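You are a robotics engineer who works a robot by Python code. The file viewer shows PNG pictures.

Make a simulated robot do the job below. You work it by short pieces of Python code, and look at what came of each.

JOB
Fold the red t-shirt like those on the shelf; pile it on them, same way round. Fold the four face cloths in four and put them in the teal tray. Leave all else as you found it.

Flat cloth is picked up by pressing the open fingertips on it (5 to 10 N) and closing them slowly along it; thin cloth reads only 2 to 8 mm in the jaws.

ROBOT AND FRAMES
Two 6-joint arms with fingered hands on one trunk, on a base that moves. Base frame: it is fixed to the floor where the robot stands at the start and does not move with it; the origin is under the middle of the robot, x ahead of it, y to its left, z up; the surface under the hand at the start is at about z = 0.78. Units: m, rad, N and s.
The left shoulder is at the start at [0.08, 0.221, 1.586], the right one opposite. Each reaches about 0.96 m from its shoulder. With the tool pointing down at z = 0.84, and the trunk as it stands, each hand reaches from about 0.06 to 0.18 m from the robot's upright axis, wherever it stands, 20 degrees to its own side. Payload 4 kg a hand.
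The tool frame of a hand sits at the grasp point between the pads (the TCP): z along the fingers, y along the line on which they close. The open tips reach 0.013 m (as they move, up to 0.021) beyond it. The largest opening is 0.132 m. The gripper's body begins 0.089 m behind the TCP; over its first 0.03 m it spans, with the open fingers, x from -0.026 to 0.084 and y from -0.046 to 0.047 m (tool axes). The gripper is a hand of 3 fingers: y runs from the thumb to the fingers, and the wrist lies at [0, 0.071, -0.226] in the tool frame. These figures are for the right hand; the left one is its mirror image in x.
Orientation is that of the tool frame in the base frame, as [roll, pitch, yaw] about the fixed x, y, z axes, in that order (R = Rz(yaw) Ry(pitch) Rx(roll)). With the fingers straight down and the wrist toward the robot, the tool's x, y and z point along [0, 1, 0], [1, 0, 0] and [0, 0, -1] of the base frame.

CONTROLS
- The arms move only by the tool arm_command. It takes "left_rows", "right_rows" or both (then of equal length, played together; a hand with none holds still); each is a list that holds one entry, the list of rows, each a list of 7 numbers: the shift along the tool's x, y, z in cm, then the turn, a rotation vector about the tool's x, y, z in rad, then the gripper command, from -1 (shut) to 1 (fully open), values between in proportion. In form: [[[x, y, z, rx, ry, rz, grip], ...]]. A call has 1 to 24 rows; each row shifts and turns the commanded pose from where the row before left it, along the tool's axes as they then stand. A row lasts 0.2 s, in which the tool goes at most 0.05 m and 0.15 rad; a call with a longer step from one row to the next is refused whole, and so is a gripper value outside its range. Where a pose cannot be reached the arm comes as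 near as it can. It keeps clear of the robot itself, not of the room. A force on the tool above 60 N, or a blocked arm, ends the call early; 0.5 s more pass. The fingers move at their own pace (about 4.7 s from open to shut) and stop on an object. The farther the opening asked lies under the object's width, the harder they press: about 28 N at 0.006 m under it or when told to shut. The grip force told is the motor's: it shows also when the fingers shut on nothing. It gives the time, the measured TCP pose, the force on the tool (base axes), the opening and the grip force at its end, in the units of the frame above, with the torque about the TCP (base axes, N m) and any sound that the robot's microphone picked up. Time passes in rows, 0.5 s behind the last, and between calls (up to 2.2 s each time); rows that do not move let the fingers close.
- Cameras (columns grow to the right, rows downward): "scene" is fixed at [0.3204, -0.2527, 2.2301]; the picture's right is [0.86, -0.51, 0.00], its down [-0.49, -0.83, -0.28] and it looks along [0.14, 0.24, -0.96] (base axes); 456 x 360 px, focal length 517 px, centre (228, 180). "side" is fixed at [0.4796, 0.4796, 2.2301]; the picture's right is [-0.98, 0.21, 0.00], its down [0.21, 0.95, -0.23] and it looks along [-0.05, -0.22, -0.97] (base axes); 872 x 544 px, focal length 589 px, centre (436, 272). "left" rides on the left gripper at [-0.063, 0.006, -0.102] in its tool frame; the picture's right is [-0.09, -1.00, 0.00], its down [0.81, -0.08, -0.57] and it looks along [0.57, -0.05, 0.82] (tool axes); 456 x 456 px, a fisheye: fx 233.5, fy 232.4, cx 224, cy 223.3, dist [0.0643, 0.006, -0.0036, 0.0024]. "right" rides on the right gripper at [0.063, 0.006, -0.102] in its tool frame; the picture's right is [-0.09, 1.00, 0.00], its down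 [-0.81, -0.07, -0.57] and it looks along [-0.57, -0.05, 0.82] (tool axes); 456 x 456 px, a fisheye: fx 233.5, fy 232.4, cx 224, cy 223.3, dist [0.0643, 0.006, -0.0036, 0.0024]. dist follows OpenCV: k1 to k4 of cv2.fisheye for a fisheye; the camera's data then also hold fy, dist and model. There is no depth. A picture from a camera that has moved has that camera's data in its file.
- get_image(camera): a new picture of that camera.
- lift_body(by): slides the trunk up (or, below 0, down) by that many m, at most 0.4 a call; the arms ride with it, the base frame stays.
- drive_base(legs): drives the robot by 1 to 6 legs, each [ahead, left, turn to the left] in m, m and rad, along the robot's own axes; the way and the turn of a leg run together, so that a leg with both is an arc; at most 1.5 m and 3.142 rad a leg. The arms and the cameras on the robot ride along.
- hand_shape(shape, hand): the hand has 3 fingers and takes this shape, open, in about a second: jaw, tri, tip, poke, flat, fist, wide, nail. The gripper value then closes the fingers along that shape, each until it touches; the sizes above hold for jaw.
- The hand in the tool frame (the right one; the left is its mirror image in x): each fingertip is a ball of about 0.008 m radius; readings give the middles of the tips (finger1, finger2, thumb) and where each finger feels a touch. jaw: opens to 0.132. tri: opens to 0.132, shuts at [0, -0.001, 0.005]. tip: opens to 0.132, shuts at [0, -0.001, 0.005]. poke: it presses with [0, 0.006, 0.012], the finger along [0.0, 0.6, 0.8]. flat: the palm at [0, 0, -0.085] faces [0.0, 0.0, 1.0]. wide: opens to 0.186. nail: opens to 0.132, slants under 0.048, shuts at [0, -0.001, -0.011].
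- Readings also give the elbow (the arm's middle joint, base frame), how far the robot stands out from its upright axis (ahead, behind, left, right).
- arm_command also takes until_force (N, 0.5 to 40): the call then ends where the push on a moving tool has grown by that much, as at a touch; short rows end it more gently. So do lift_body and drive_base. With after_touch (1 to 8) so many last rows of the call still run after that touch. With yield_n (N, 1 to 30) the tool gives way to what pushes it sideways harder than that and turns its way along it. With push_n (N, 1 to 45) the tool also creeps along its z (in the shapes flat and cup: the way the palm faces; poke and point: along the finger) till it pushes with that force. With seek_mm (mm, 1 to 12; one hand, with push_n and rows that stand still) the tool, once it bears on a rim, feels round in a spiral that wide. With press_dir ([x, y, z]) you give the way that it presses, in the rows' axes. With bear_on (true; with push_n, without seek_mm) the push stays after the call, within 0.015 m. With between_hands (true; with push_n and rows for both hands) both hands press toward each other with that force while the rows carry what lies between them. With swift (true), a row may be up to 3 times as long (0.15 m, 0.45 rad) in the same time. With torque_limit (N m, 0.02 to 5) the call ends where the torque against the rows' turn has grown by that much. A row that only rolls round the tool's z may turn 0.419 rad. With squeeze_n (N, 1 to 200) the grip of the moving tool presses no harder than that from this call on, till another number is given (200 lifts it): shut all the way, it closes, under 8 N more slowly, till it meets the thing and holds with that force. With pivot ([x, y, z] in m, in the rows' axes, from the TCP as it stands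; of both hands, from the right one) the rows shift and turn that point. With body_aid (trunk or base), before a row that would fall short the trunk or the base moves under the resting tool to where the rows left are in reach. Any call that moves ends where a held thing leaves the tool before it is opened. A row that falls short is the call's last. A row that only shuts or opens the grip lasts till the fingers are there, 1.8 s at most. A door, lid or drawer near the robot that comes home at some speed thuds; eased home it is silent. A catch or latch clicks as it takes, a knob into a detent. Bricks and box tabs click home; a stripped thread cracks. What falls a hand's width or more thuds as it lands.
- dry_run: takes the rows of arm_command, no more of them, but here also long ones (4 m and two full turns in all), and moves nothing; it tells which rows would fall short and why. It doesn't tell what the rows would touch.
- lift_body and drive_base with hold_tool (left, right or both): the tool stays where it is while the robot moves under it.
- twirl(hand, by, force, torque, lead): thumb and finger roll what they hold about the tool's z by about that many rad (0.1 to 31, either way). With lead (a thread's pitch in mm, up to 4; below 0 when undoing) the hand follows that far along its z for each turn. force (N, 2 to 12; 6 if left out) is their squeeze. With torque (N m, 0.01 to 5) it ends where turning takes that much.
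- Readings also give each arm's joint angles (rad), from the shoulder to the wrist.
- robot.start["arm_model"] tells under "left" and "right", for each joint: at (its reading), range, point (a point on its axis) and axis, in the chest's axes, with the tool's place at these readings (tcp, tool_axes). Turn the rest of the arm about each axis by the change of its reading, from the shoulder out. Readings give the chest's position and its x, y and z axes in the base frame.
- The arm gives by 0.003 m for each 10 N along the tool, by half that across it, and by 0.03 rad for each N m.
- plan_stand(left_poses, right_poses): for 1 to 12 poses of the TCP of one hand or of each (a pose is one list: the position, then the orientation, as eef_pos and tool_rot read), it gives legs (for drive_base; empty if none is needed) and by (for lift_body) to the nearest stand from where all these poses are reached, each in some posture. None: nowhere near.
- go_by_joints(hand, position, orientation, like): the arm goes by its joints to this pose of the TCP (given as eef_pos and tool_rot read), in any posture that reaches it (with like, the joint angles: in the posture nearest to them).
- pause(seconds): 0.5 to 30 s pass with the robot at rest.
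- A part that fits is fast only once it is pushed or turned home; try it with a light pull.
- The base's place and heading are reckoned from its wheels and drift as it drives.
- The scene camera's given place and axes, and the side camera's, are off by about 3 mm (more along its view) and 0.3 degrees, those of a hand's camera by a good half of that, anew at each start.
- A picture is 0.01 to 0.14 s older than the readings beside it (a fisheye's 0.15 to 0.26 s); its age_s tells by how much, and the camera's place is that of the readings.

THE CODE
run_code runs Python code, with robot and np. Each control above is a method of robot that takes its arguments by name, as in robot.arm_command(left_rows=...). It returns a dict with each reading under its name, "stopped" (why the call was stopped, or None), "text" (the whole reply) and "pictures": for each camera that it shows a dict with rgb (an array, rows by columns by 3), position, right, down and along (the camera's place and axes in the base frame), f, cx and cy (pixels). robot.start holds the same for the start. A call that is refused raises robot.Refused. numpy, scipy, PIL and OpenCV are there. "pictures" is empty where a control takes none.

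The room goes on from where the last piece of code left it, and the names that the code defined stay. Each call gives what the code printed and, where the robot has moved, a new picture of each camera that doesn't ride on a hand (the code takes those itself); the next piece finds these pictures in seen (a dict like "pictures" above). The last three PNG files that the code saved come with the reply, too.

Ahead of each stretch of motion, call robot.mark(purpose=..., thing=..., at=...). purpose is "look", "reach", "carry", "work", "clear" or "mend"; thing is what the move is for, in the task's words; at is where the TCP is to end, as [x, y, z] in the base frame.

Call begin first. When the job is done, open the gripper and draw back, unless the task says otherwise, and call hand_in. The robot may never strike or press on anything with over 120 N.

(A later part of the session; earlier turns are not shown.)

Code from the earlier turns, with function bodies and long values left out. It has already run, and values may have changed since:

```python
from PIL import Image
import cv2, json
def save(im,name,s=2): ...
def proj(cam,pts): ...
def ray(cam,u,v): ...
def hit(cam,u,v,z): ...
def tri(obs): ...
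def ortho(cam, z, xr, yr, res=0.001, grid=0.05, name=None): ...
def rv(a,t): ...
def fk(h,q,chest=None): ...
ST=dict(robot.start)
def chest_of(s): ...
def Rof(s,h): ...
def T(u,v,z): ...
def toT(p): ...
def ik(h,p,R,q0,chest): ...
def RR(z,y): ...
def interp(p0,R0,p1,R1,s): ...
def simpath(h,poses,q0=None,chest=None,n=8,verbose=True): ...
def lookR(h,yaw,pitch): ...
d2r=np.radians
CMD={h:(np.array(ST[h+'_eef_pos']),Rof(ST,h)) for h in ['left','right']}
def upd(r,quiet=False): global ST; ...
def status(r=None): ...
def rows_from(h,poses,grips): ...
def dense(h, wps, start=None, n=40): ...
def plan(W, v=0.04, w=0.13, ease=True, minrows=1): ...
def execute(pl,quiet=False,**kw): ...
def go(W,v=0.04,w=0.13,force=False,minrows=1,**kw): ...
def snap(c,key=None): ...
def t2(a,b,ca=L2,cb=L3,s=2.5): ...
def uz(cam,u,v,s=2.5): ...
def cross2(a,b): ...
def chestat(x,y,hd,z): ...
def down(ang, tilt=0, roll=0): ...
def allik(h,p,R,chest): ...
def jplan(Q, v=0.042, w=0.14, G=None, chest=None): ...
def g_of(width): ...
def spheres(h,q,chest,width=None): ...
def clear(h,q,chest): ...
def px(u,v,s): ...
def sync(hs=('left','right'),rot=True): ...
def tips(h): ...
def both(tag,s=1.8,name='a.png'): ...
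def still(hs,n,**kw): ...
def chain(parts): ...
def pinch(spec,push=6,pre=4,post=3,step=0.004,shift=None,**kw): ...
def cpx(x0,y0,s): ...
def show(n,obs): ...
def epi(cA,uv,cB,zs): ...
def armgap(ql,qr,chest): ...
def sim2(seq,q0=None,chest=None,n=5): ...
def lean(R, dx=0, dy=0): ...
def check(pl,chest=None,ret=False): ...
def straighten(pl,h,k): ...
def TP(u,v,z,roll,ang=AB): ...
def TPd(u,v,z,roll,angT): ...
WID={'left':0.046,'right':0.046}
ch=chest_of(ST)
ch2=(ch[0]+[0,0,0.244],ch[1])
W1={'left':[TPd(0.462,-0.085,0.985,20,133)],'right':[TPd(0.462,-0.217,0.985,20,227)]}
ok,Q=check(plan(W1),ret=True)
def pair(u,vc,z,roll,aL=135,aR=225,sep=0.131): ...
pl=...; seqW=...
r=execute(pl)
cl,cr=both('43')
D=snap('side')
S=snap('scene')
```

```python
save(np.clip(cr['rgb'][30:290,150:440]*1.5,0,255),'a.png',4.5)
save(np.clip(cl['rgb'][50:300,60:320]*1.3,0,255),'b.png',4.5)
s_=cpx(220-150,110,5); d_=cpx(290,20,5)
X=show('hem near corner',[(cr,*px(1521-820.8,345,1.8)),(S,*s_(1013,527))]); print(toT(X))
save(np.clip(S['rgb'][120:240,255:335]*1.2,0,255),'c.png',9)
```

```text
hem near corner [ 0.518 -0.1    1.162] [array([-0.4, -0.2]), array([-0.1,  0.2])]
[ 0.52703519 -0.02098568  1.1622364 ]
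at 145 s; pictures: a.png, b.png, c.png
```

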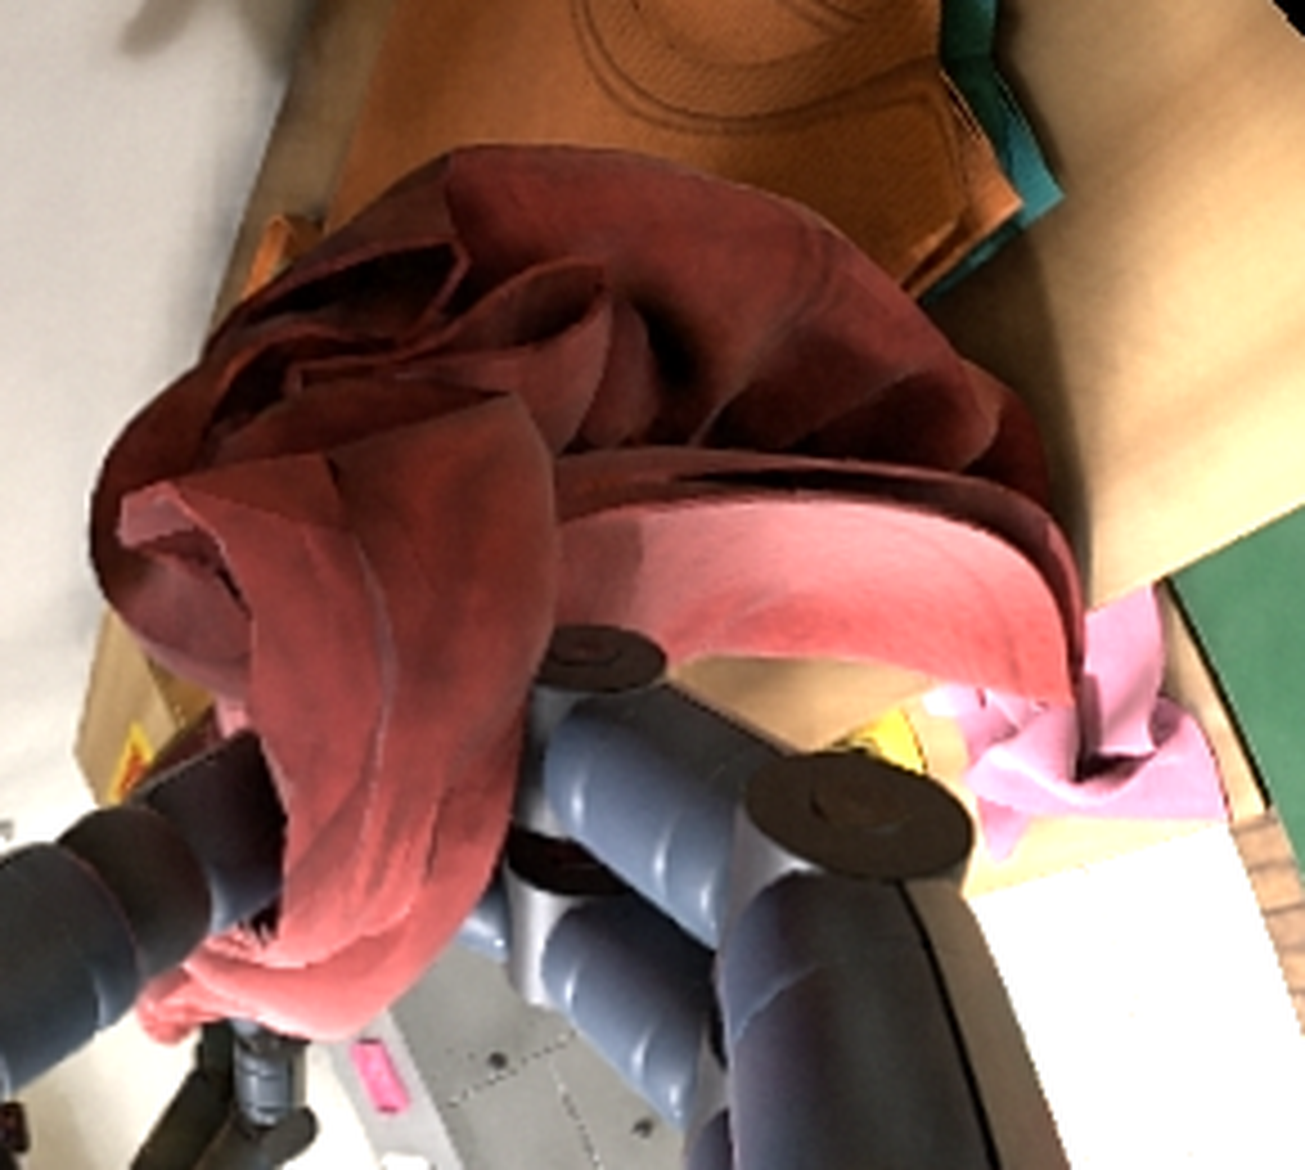

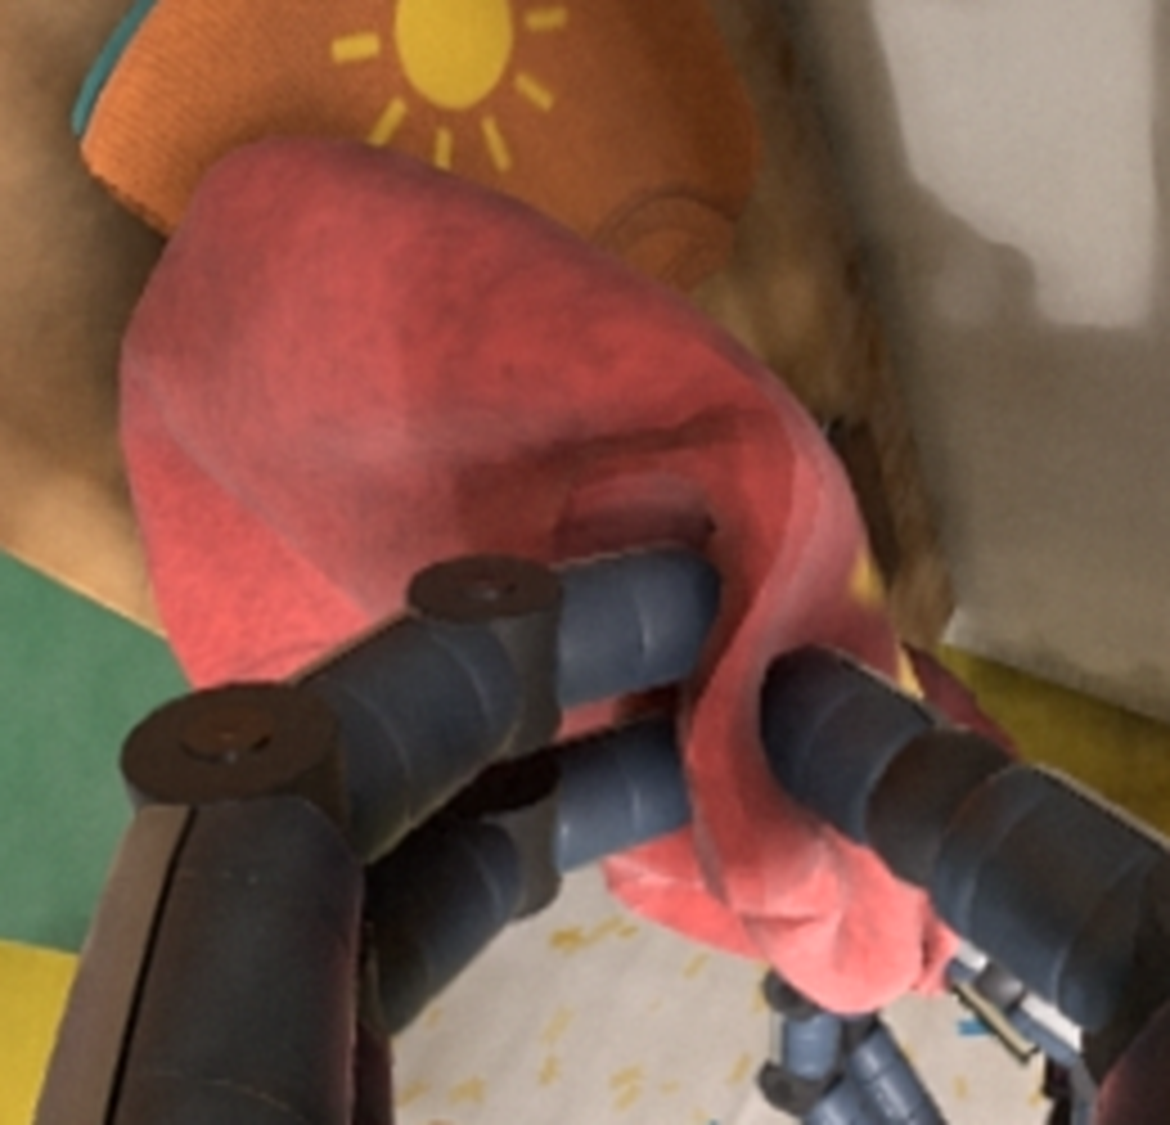

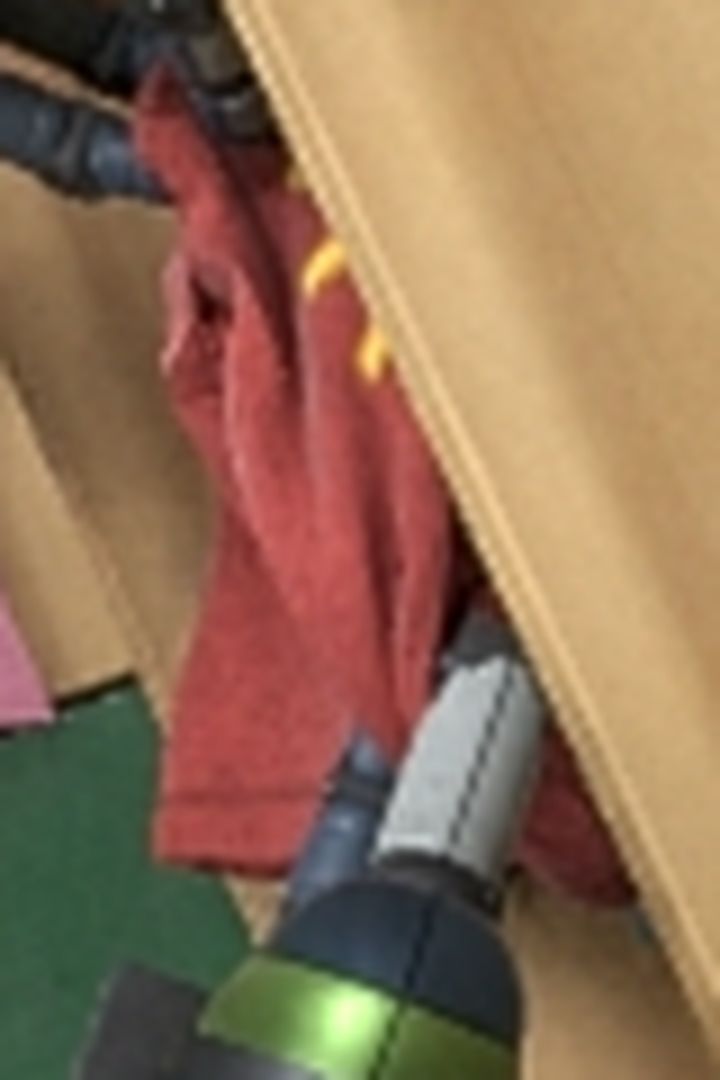

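```python
s9=cpx(255,120,9); a_=cpx(150,30,4.5); l_=cpx(60,50,4.5)
n=np.cross(ray(S,*s9(155,860)),ray(S,*s9(290,873))); p0=np.array(S['position'])
prev=None
for uv in [(1075,700),(1078,620),(1055,540),(1000,490),(900,465),(750,450),(600,452),(555,460)]:
    w=ray(cr,*a_(*uv)); c=np.array(cr['position']); t=((p0-c)@n)/(w@n); X=c+t*w
    print(uv,np.round(toT(X),3),'scene px',np.round((proj(S,X)-[255,120]+.5)*9), 'seg %.3f'%(0 if prev is None else np.linalg.norm(X-prev))); prev=X
# side edge seen in the scene picture against the left camera's outline
n=np.cross(ray(S,*s9(155,860)),ray(S,*s9(220,510)))
for uv in [(1075,700),(950,670),(800,655),(680,660)]:
    w=ray(cr,*a_(*uv)); c=np.array(cr['position']); t=((p0-c)@n)/(w@n); X=c+t*w; print('side edge',uv,np.round(toT(X),3))
for uv in [(190,690),(150,550),(122,380),(200,190),(300,138)]:
    print(uv,[np.round(toT(hit(cl,*l_(*uv),z)),3) for z in (1.165,1.21,1.26)])
for uv in [(990,420),(830,230),(470,150),(600,265)]:
    print('R',uv,[np.round(toT(hit(cr,*a_(*uv),z)),3) for z in (1.165,1.21,1.26)])
print('scene lobe',[np.round(toT(hit(S,*s9(600,900),z)),3) for z in (1.2,1.26,1.32)])
d5=cpx(290,20,5); print('side lobe',[np.round(toT(hit(D,*d5(125,715),z)),3) for z in (1.165,1.21,1.26)])
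```

```text
(1075, 700) [ 0.533 -0.023  1.16 ] scene px [184. 863.] seg 0.000
(1078, 620) [ 0.55  -0.03   1.154] scene px [259. 870.] seg 0.019
(1055, 540) [ 0.568 -0.045  1.173] scene px [364. 880.] seg 0.030
(1000, 490) [ 0.578 -0.061  1.216] scene px [458. 889.] seg 0.046
(900, 465) [ 0.582 -0.076  1.268] scene px [539. 897.] seg 0.054
(750, 450) [ 0.583 -0.088  1.313] scene px [607. 904.] seg 0.047
(600, 452) [ 0.583 -0.095  1.341] scene px [647. 907.] seg 0.029
(555, 460) [ 0.582 -0.096  1.348] scene px [653. 908.] seg 0.007
side edge (1075, 700) [ 0.532 -0.014  1.144]
side edge (950, 670) [0.553 0.018 1.142]
side edge (800, 655) [0.578 0.056 1.153]
side edge (680, 660) [0.594 0.082 1.174]
(190, 690) [array([ 0.54 , -0.009,  1.165]), array([0.542, 0.027, 1.21 ]), array([0.543, 0.068, 1.26 ])]
(150, 550) [array([0.568, 0.025, 1.165]), array([0.564, 0.055, 1.21 ]), array([0.56 , 0.089, 1.26 ])]
(122, 380) [array([0.599, 0.057, 1.165]), array([0.59 , 0.082, 1.21 ]), array([0.579, 0.108, 1.26 ])]
(200, 190) [array([0.648, 0.069, 1.165]), array([0.629, 0.091, 1.21 ]), array([0.609, 0.115, 1.26 ])]
(300, 138) [array([0.678, 0.055, 1.165]), array([0.654, 0.08 , 1.21 ]), array([0.627, 0.107, 1.26 ])]
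R (990, 420) [array([ 0.6  , -0.042,  1.165]), array([ 0.591, -0.064,  1.21 ]), array([ 0.581, -0.088,  1.26 ])]
R (830, 230) [array([ 0.662, -0.034,  1.165]), array([ 0.641, -0.057,  1.21 ]), array([ 0.618, -0.083,  1.26 ])]
R (470, 150) [array([0.78 , 0.052, 1.165]), array([0.737, 0.013, 1.21 ]), array([ 0.69 , -0.031,  1.26 ])]
R (600, 265) [array([0.71 , 0.035, 1.165]), array([ 6.80e-01, -1.00e-03,  1.21e+00]), array([ 0.648, -0.041,  1.26 ])]
scene lobe [array([ 0.61 , -0.073,  1.2  ]), array([ 0.595, -0.08 ,  1.26 ]), array([ 0.58 , -0.088,  1.32 ])]
side lobe [array([0.608, 0.066, 1.165]), array([0.599, 0.086, 1.21 ]), array([0.59 , 0.109, 1.26 ])]
at 145 s; pictures: none, as the robot has not moved
```

```python
sync()
robot.mark(purpose='mend',thing='red t-shirt, far side fell open: back to the table',at=list(np.round(T(0.465,-0.205,0.80),3)))
r=go(seqW([pair(0.50,-0.03,1.362,45,132,229),pair(0.472,-0.09,1.33,30,132,229),pair(0.462,-0.151,1.295,24,133,227)]),v=0.035)
if not r['stopped']:
    r=robot.lift_body(by=-0.244); upd(r,quiet=True); sync(); status()
    cl,cr=both('44')
    sim2([pair(0.52,-0.20,1.04,52,132,226),pair(0.60,-0.25,1.03,64,132,222),pair(0.72,-0.267,1.015,66,130,218),pair(0.66,-0.267,0.95,55,128,218),pair(0.56,-0.267,0.86,35,126,216),pair(0.465,-0.267,0.80,8,124,212,0.124)]);
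```

```text
check left 8 rows err 0.0000 marg 0.02 jump 0.17 (0.039, 'cam', 'shelf2') [-0.16  0.02  2.53  0.6  -1.54  2.78] max row 3.3 cm 0.116
check right 8 rows err 0.0000 marg 0.02 jump 0.18 (0.039, 'palm', 'shelf2') [-0.15  0.    2.54  0.58 -1.53  2.79] max row 3.3 cm 0.116
  arm gap (0.069, 'fing', 'fing')
t=147.7 stopped=None chest z 1.586
  left [ 0.4435 -0.154   1.296 ] T [ 0.462 -0.086  1.296] dcmd [-0.5 -0.4  1. ] drot 0.005 F [-1.0, -1.6, -1.7] w 0.0122 gf 27.7 (0.091, 'cam', 'shelf2')
  right [ 0.4251 -0.2849  1.2955] T [ 0.463 -0.218  1.296] dcmd [ 0.7 -1.7  0.5] drot 0.004 F [1.7, 1.4, 0.2] w 0.0101 gf 27.3 (0.089, 'cam', 'shelf2')
t=151.2 stopped=None chest z 1.341
  left [ 0.4433 -0.155   1.0524] T [ 0.461 -0.087  1.052] dcmd [0. 0. 0.] drot 0.000 F [-1.4, -1.9, -1.6] w 0.0122 gf 28.2 (0.051, 'cam', 'shelf1')
  right [ 0.425  -0.2848  1.0525] T [ 0.463 -0.218  1.052] dcmd [0. 0. 0.] drot 0.000 F [1.0, 0.9, 0.8] w 0.0101 gf 28.5 (0.05, 'cam', 'shelf1')
err 0.0000 marg 0.04 jump 0.16 (0.032, 'cam', 'shelf1', 'left') (0.076, 'fing', 'fing') [-0.14 -0.16  2.31  1.03 -0.86  2.35] [ 0.19 -0.18  2.34  1.25 -1.07  2.23]
err 0.0000 marg 0.28 jump 0.11 (0.023, 'palm', 'shelf1', 'left') (0.085, 'tip', 'tip') [-0.23 -0.01  1.99  1.42 -0.61  1.93] [ 0.3  -0.06  2.04  1.6  -0.97  1.9 ]
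err 0.0000 marg 0.60 jump 0.10 (0.023, 'palm', 'shelf1', 'left') (0.087, 'tip', 'tip') [-0.19  0.3   1.52  1.71 -0.67  1.62] [ 0.24  0.2   1.65  1.7  -0.85  1.71]
err 0.0000 marg 0.79 jump 0.06 (0.041, 'wrist', 'shelf1', 'left') (0.085, 'tip', 'tip') [-0.22  0.17  1.64  1.42 -0.71  1.84] [ 0.26  0.06  1.78  1.48 -0.91  1.84]
err 0.0000 marg 0.61 jump 0.11 (0.069, 'wrist', 'shelf1', 'left') (0.083, 'tip', 'tip') [-0.32 -0.    1.8   0.93 -0.79  2.2 ] [ 0.22 -0.16  1.95  1.07 -0.96  2.06]
err 0.0000 marg 0.36 jump 0.14 (0.089, 'palm', 'table', 'left') (0.043, 'fing', 'fing') [-0.54 -0.02  1.85  0.37 -1.07  2.64] [ 0.04 -0.25  2.06  0.48 -1.11  2.5 ]
at 151 s; pictures: scene, side, a.png
```

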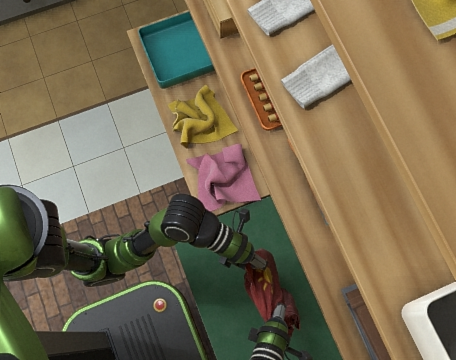

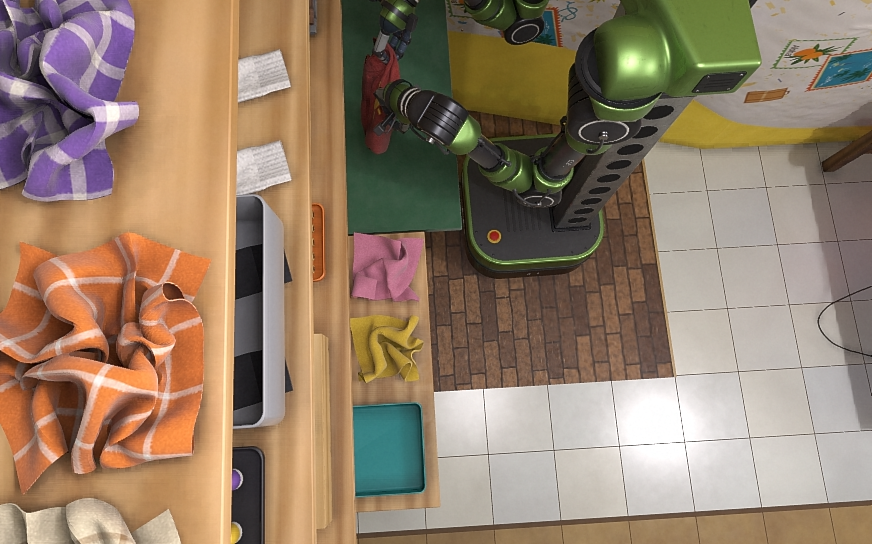

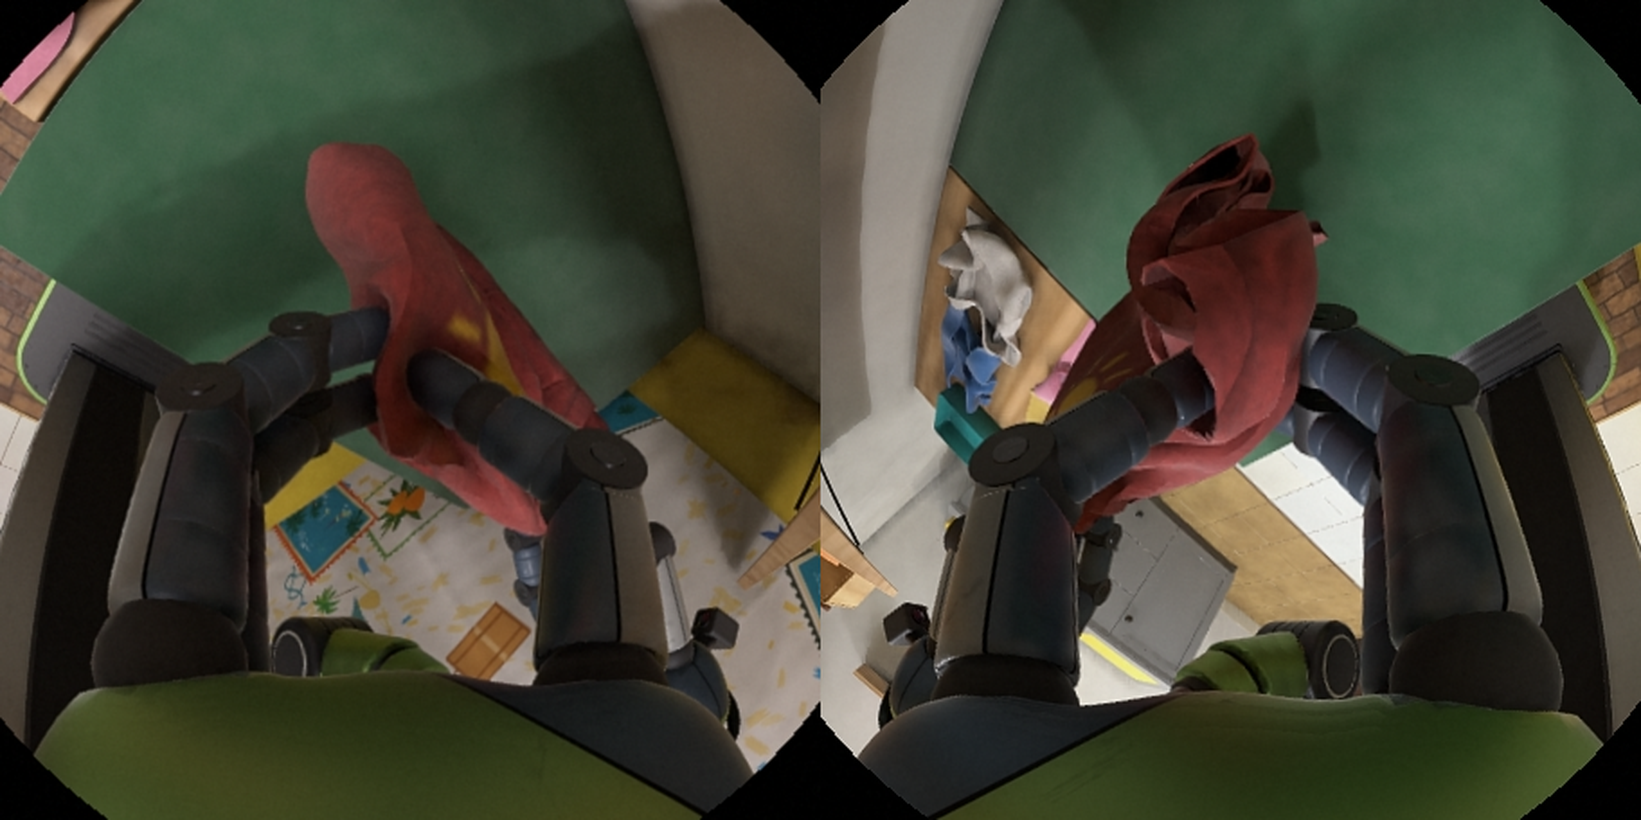

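```python
status()
```

```text
t=151.2 stopped=None chest z 1.341
  left [ 0.4433 -0.155   1.0524] T [ 0.461 -0.087  1.052] dcmd [0. 0. 0.] drot 0.000 F [-1.4, -1.9, -1.6] w 0.0122 gf 28.2 (0.051, 'cam', 'shelf1')
  right [ 0.425  -0.2848  1.0525] T [ 0.463 -0.218  1.052] dcmd [0. 0. 0.] drot 0.000 F [1.0, 0.9, 0.8] w 0.0101 gf 28.5 (0.05, 'cam', 'shelf1')
at 151 s; pictures: none, as the robot has not moved
```

```python
cl,cr=both('h0')
s=snap('side','s0'); save(s['rgb'],'b.png',1.5)
s2=snap('scene','c0'); save(s2['rgb'],'c.png',2)
```

```text
at 152 s; pictures: a.png, b.png, c.png
```

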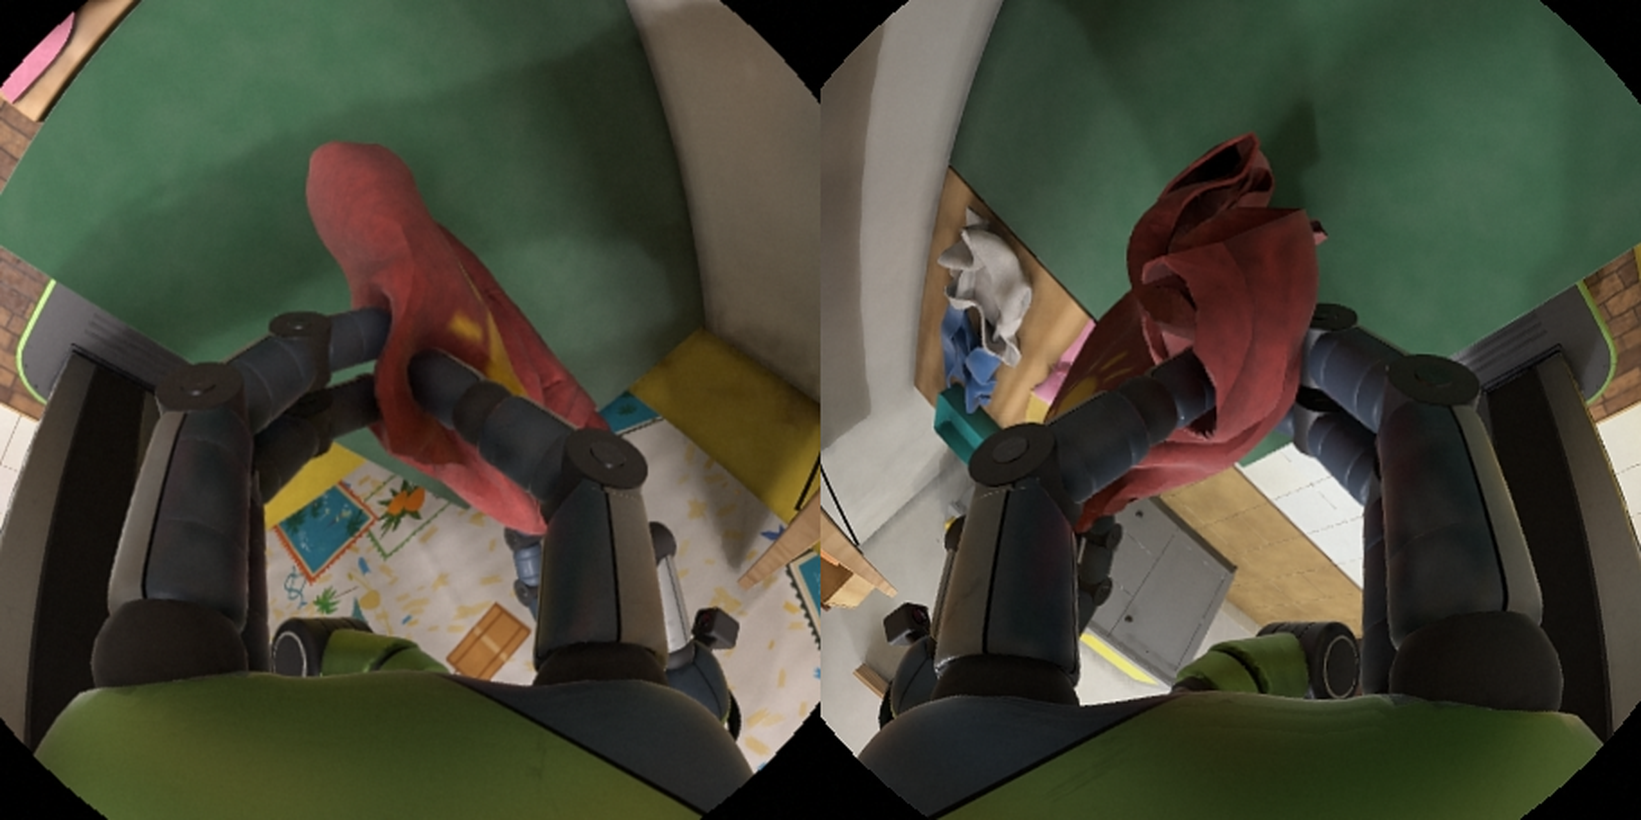

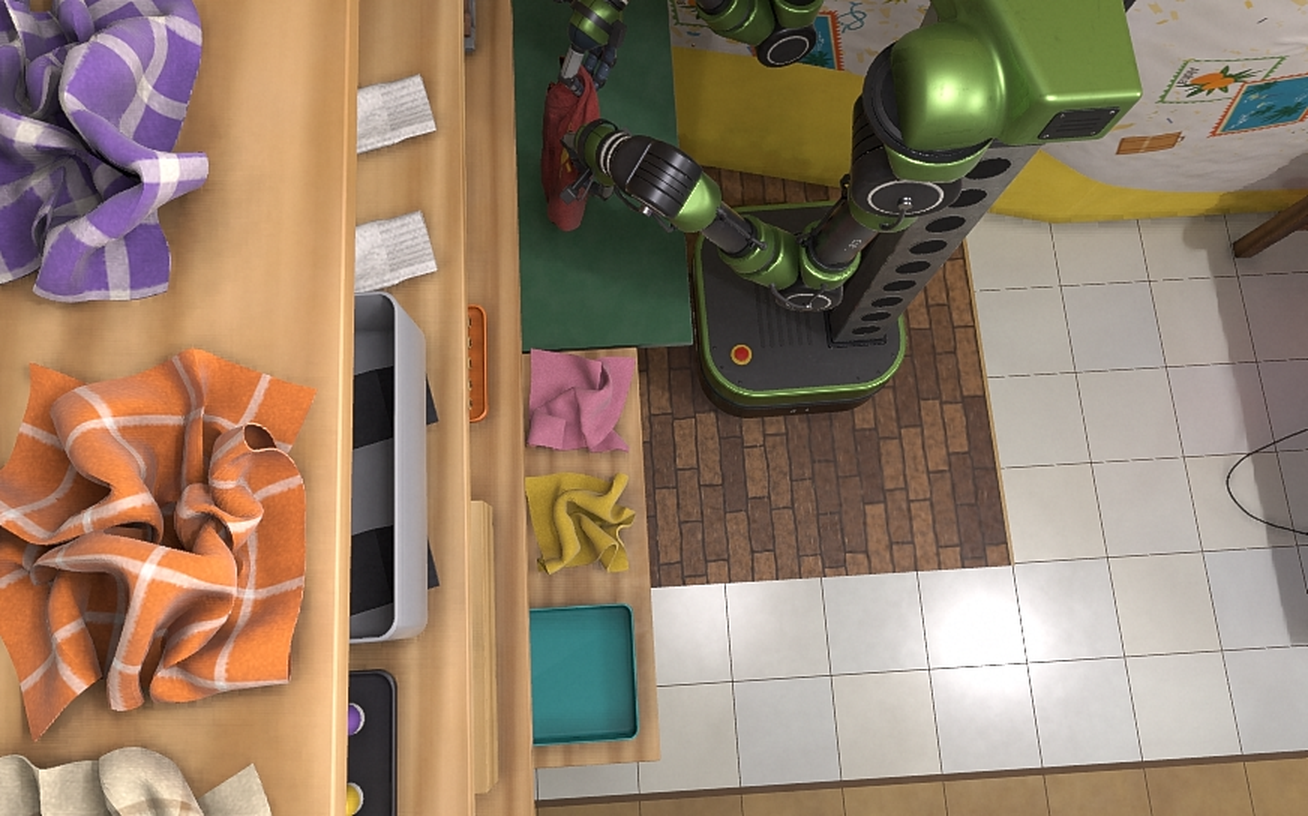

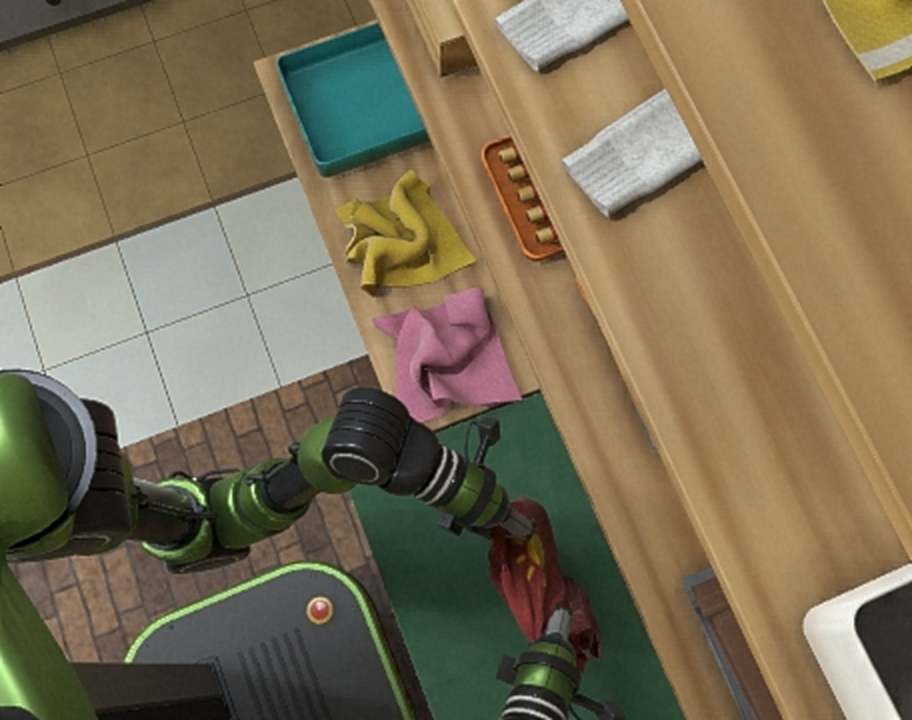

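```python
seq=[pair(0.52,-0.20,1.04,52,132,226),pair(0.60,-0.25,1.03,64,132,222),pair(0.72,-0.267,1.015,66,130,218),pair(0.66,-0.267,0.95,55,128,218),pair(0.56,-0.267,0.86,35,126,216),pair(0.465,-0.267,0.803,8,124,212,0.124)]
W=seqW(seq)
W={h:[(p,R,-1) for p,R in W[h]] for h in W}
pl=plan(W,v=0.03,w=0.11)
ok=check(pl); print(ok)
if ok:
    robot.mark(purpose='mend',thing='red t-shirt',at=[float(x) for x in W['left'][-1][0]])
    execute(pl)
    cl,cr=both('h1')
```

```text
check left 25 rows err 0.0000 marg 0.05 jump 0.16 (0.023, 'palm', 'shelf1') [-0.54 -0.02  1.85  0.37 -1.07  2.65] max row 2.9 cm 0.107
check right 25 rows err 0.0000 marg 0.03 jump 0.17 (0.026, 'palm', 'shelf1') [ 0.04 -0.25  2.07  0.47 -1.12  2.51] max row 2.9 cm 0.107
  arm gap (0.043, 'fing', 'fing')
True
t=158.7 stopped=None chest z 1.341
  left [ 0.4299 -0.2702  0.8016] T [ 0.465 -0.203  0.802] dcmd [ 0.8  2.  -1.4] drot 0.006 F [0.9, -0.5, 0.7] w 0.0115 gf 28.2 (0.091, 'palm', 'table')
  right [ 0.4111 -0.3943  0.8025] T [ 0.465 -0.328  0.802] dcmd [ 0.5  0.5 -0.5] drot 0.005 F [1.9, -0.1, 1.1] w 0.0101 gf 27.8 (0.092, 'palm', 'table')
at 159 s; pictures: scene, side, a.png
```

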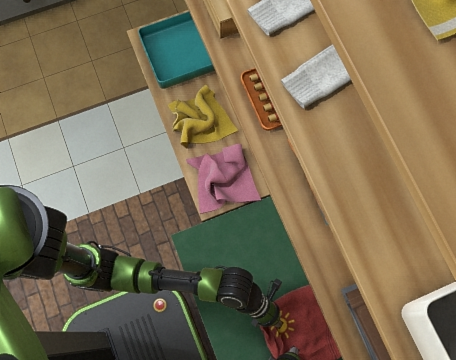

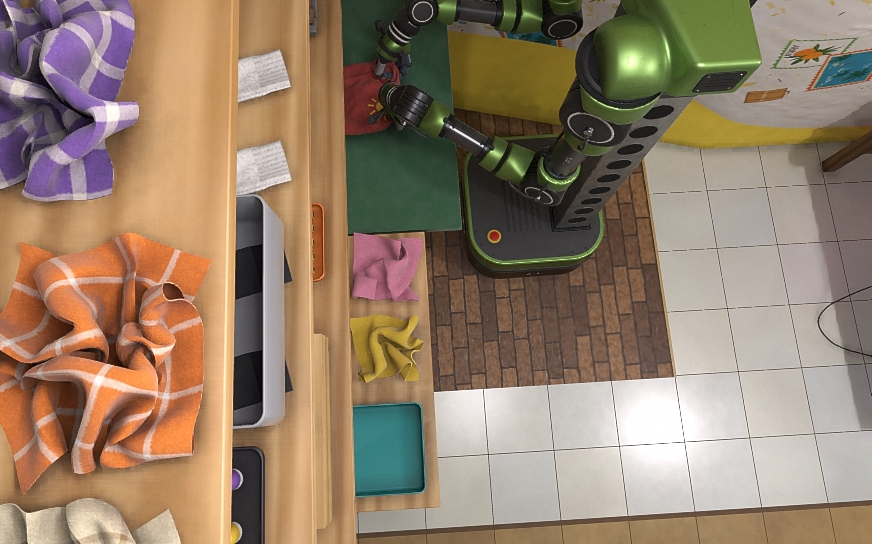

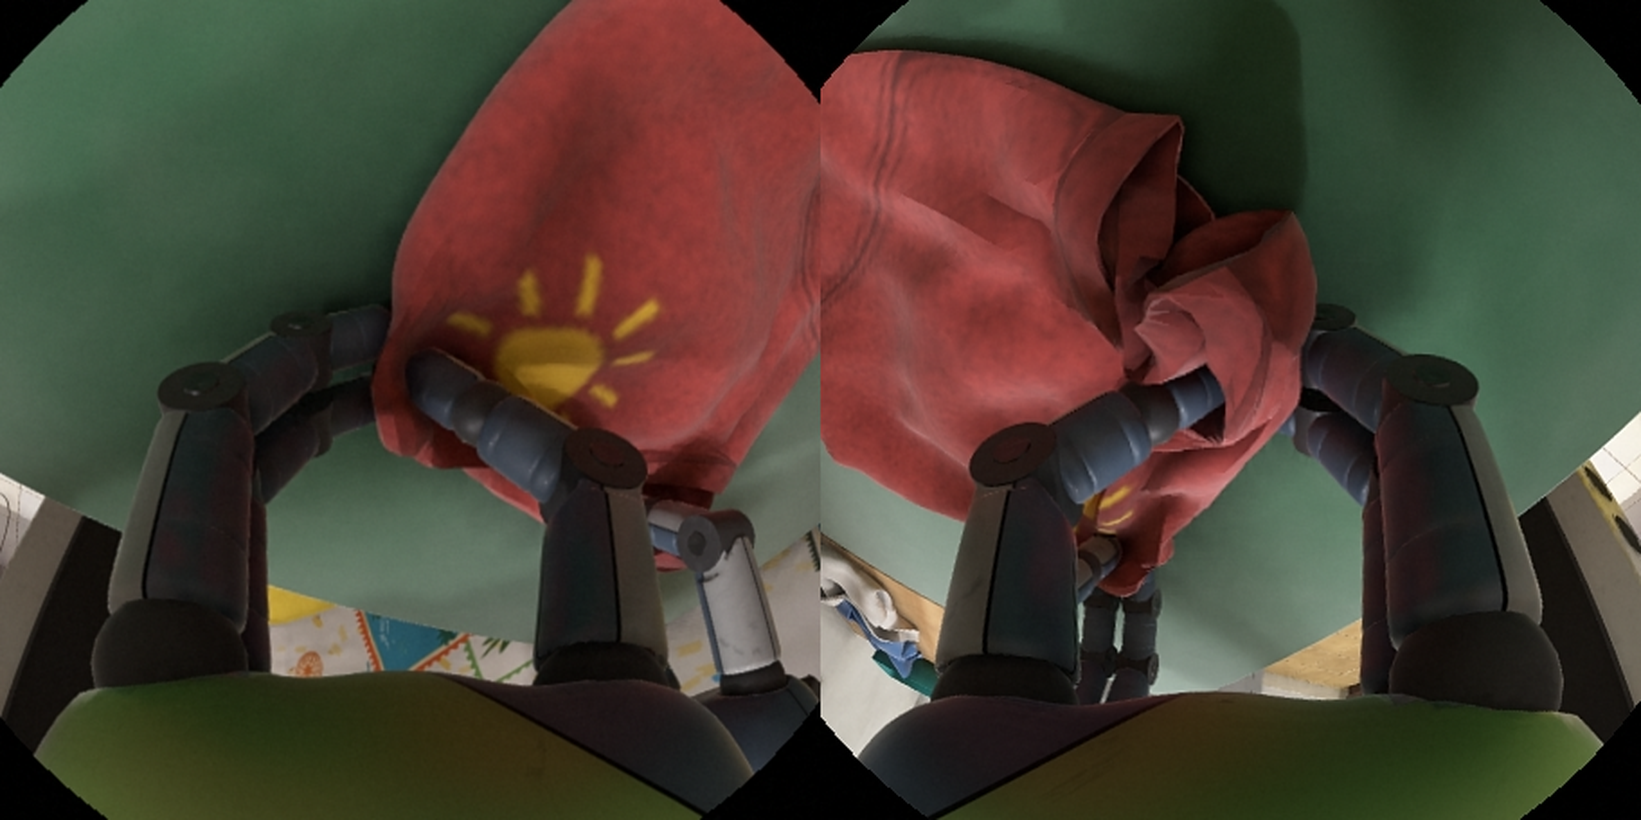

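```python
def rel(h,w1,dz=0.0,k=1):
    # open to w1 with thumb (k=1) or fingers (k=-1) staying
    p,R=CMD[h]; w0=max(0.0,ST[h+'_gripper_width']) if h+'_gripper_width' in ST else 0.01
    return (p+R[:,1]*k*(w1-w0)/2+np.array([0,0,dz]),R,g_of(w1))
print([k for k in ST if k.startswith('left')])
W1={h:[rel(h,0.045,0.002)] for h in ['left','right']}
W2={'left':[(W1['left'][0][0]+[0,0,0.05],CMD['left'][1],g_of(0.05)),(T(0.55,-0.17,0.93),lean(down(110-8.6),-38,8),g_of(0.05))],
    'right':[(W1['right'][0][0]+[0,0,0.05],CMD['right'][1],g_of(0.05)),(T(0.55,-0.36,0.93),lean(down(240-8.6),-38,-8),g_of(0.05))]}
pl=chain([(W1,dict(minrows=7)),(W2,dict(v=0.035))])
print(check(pl))
```

```text
['left_eef_pos', 'left_tool_rot', 'left_force', 'left_wrist_torque', 'left_gripper_width', 'left_grip_force', 'left_shape', 'left_fingertips', 'left_joint angles', 'left_elbow', "left joints allow a turn about the tool's z of", 'left_mean force', 'left_touch']
check left 16 rows err 0.0000 marg 0.32 jump 0.11 (0.069, 'cam', 'shelf1') [-0.49 -0.04  2.09  0.35 -1.    2.08] max row 3.2 cm 0.106
check right 16 rows err 0.0000 marg 0.33 jump 0.14 (0.081, 'cam', 'shelf1') [ 0.32 -0.13  2.13  1.11 -1.33  1.68] max row 3.2 cm 0.118
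  arm gap (0.047, 'fing', 'fing')
True
at 159 s; pictures: none, as the robot has not moved
```

```python
robot.mark(purpose='clear',thing='red t-shirt',at=[float(x) for x in W2['left'][-1][0]])
execute(pl)
WID['left']=WID['right']=0.05
still(['left','right'],1) if False else None
cl,cr=both('h2')
def orthoT(cam,z,ur,vr,res=0.0007,grid=0.05):
    us=np.arange(ur[1],ur[0],-res); vs=np.arange(vr[1],vr[0],-res)
    V,U=np.meshgrid(vs,us); a=d2r(-8.6)
    o=T(0,0,0); eu=T(1,0,0)-o; ev=T(0,1,0)-o
    pts=o+U[...,None]*eu+V[...,None]*ev+np.array([0,0,z])
    uv=proj(cam,pts.reshape(-1,3)).reshape(U.shape+(2,)).astype(np.float32)
    im=np.ascontiguousarray(cv2.remap(np.asarray(cam['rgb']).astype(np.uint8),uv[...,0],uv[...,1],cv2.INTER_CUBIC))
    if grid:
        ov=im.copy()
        for x in np.arange(np.ceil(ur[0]/grid)*grid,ur[1],grid):
            r=int(round((ur[1]-x)/res)); cv2.line(ov,(0,r),(im.shape[1],r),(255,255,255),1)
        for y in np.arange(np.ceil(vr[0]/grid)*grid,vr[1],grid):
            c=int(round((vr[1]-y)/res)); cv2.line(ov,(c,0),(c,im.shape[0]),(255,255,255),1)
        im=cv2.addWeighted(ov,0.25,im,0.75,0)
        for x in np.arange(np.ceil(ur[0]/grid)*grid,ur[1],grid):
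            r=int(round((ur[1]-x)/res)); cv2.putText(im,'%.2f'%x,(2,r-2),cv2.FONT_HERSHEY_SIMPLEX,0.45,(255,255,0),1)
        for y in np.arange(np.ceil(vr[0]/grid)*grid,vr[1],grid):
            c=int(round((vr[1]-y)/res)); cv2.putText(im,'%.2f'%y,(c-20,12),cv2.FONT_HERSHEY_SIMPLEX,0.42,(255,255,0),1)
    return im
def o2(cams,ur,vr,z=0.79,res=0.0007,name='b.png'):
    Image.fromarray(np.hstack([orthoT(c,z,ur,vr,res) for c in cams])).save(name)
o2([cl,cr],(0.38,0.88),(-0.5,-0.02))
```

```text
t=162.5 stopped=None chest z 1.341
  left [ 0.5184 -0.2486  0.9284] T [ 0.55  -0.168  0.928] dcmd [ 0.   1.7 -1.6] drot 0.005 F [-1.1, -3.0, -2.4] w 0.0504 gf 0.2 (0.07, 'cam', 'shelf1')
  right [ 0.4901 -0.4388  0.9293] T [ 0.55  -0.361  0.929] dcmd [ 0.1 -0.6 -0.7] drot 0.005 F [1.1, 2.0, -1.1] w 0.049 gf 0.1 (0.081, 'cam', 'shelf1')
at 162 s; pictures: scene, side, a.png, b.png
```

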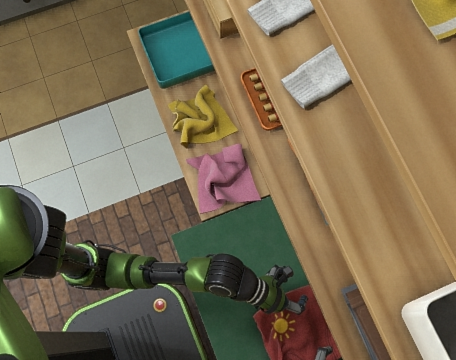

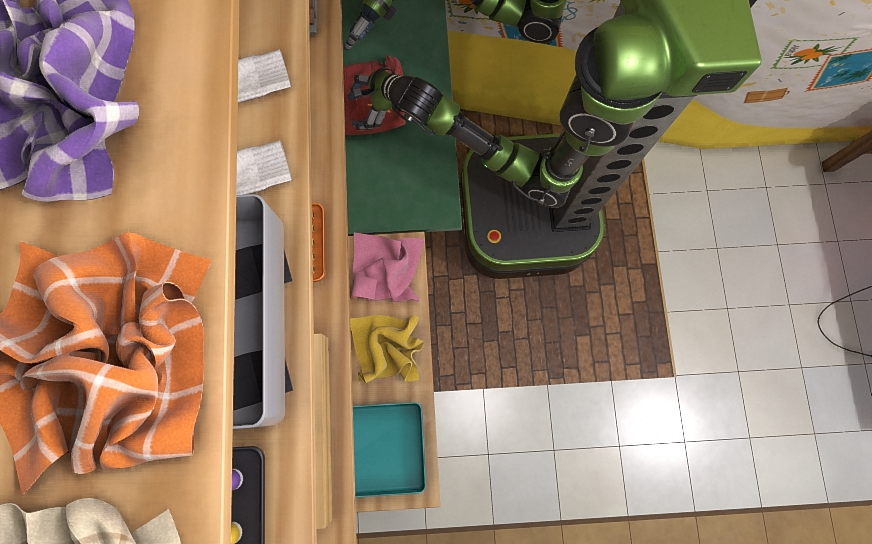

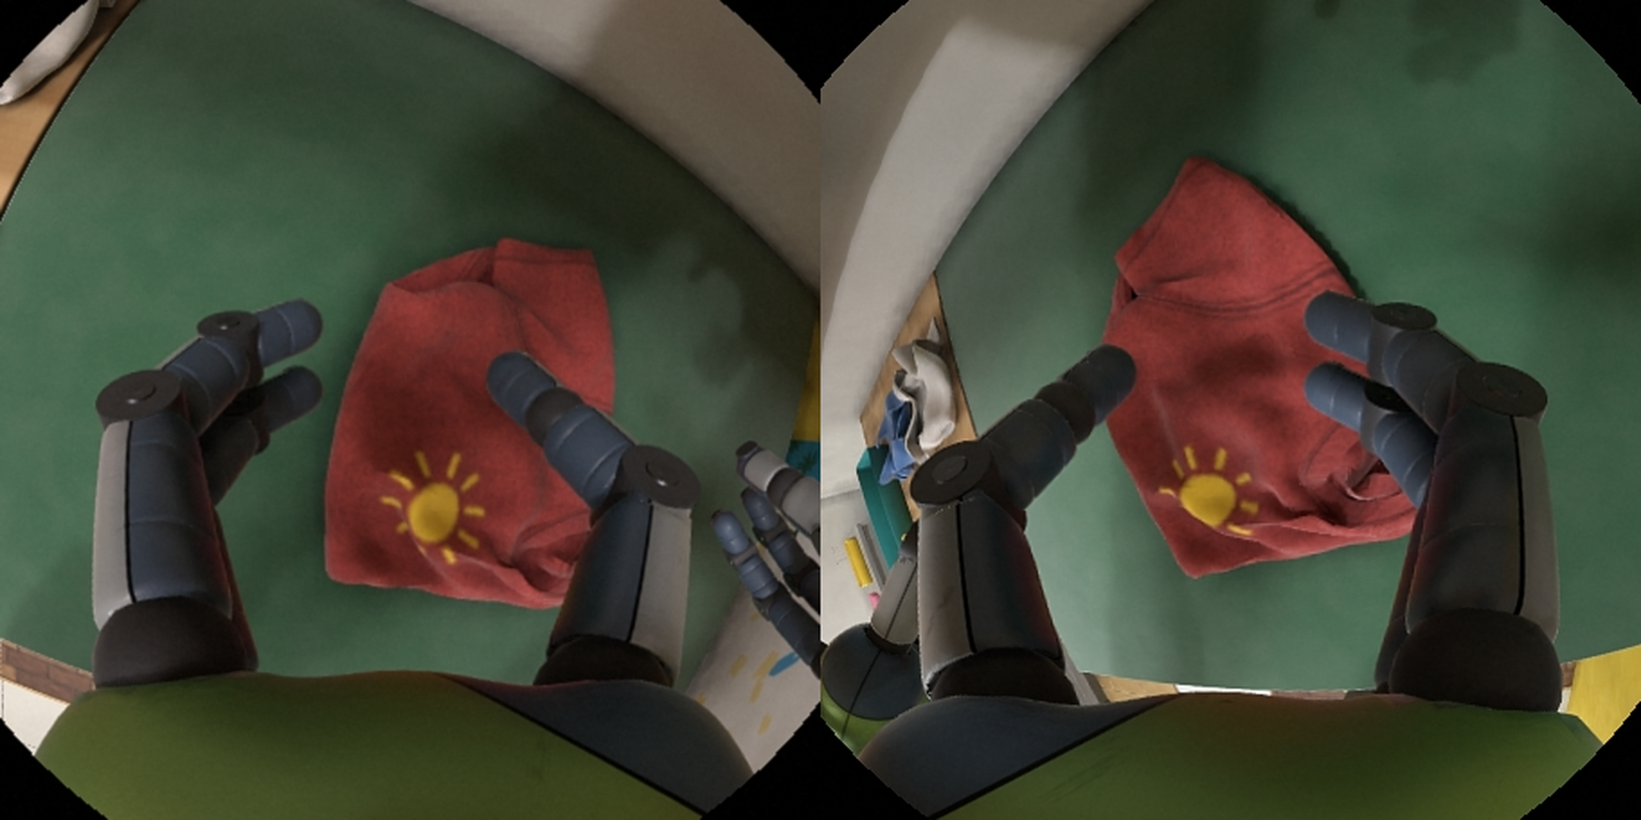

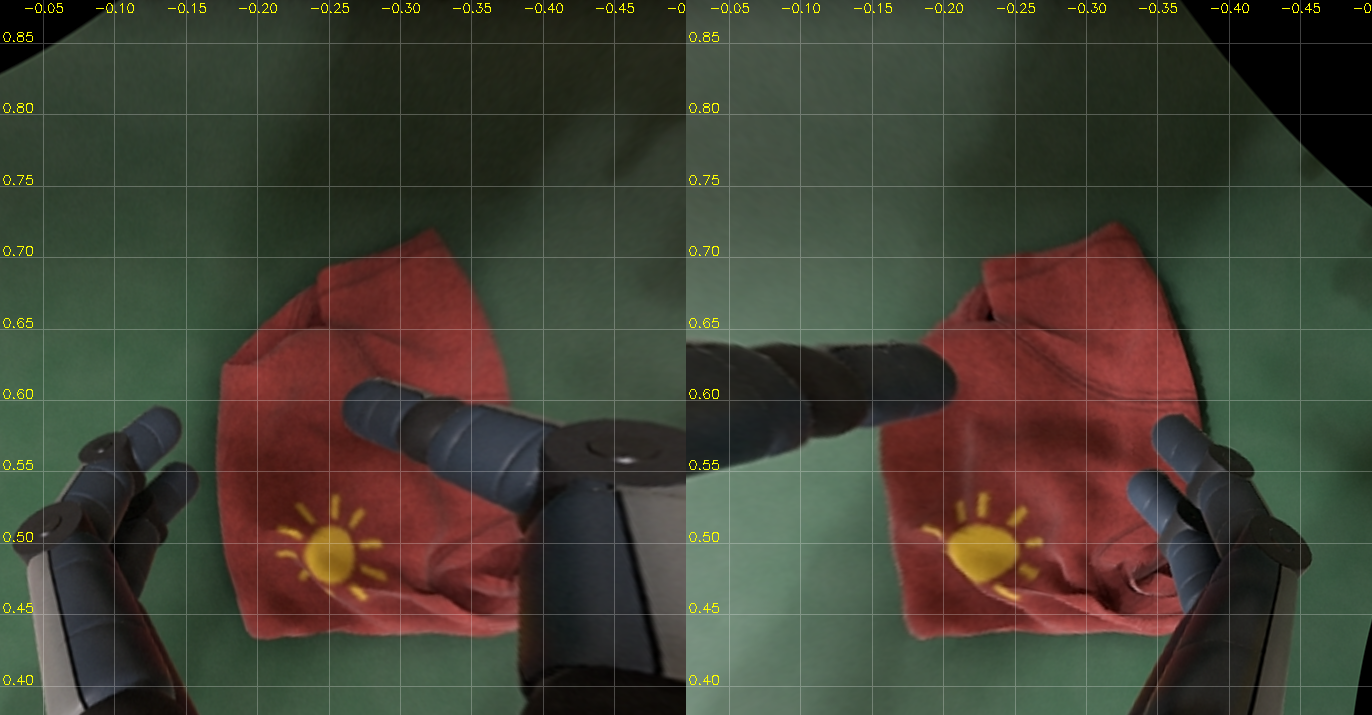

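```python
def crop(cam,x0,y0,w,h,s=5,gain=1.0):
    im=np.asarray(cam['rgb'])[y0:y0+h,x0:x0+w].astype(np.float32)*gain
    return cv2.resize(np.clip(im,0,255).astype(np.uint8),None,fx=s,fy=s,interpolation=cv2.INTER_CUBIC)
cl,cr=both('h3')
Image.fromarray(np.hstack([crop(cl,220,220,140,140,5,1.4),crop(cr,220,200,140,140,5,1.4)])).save('a.png')
s=snap('side','s1'); Image.fromarray(crop(s,330,30,110,120,7,1.3)).save('b.png')
```

```text
at 162 s; pictures: a.png, b.png
```

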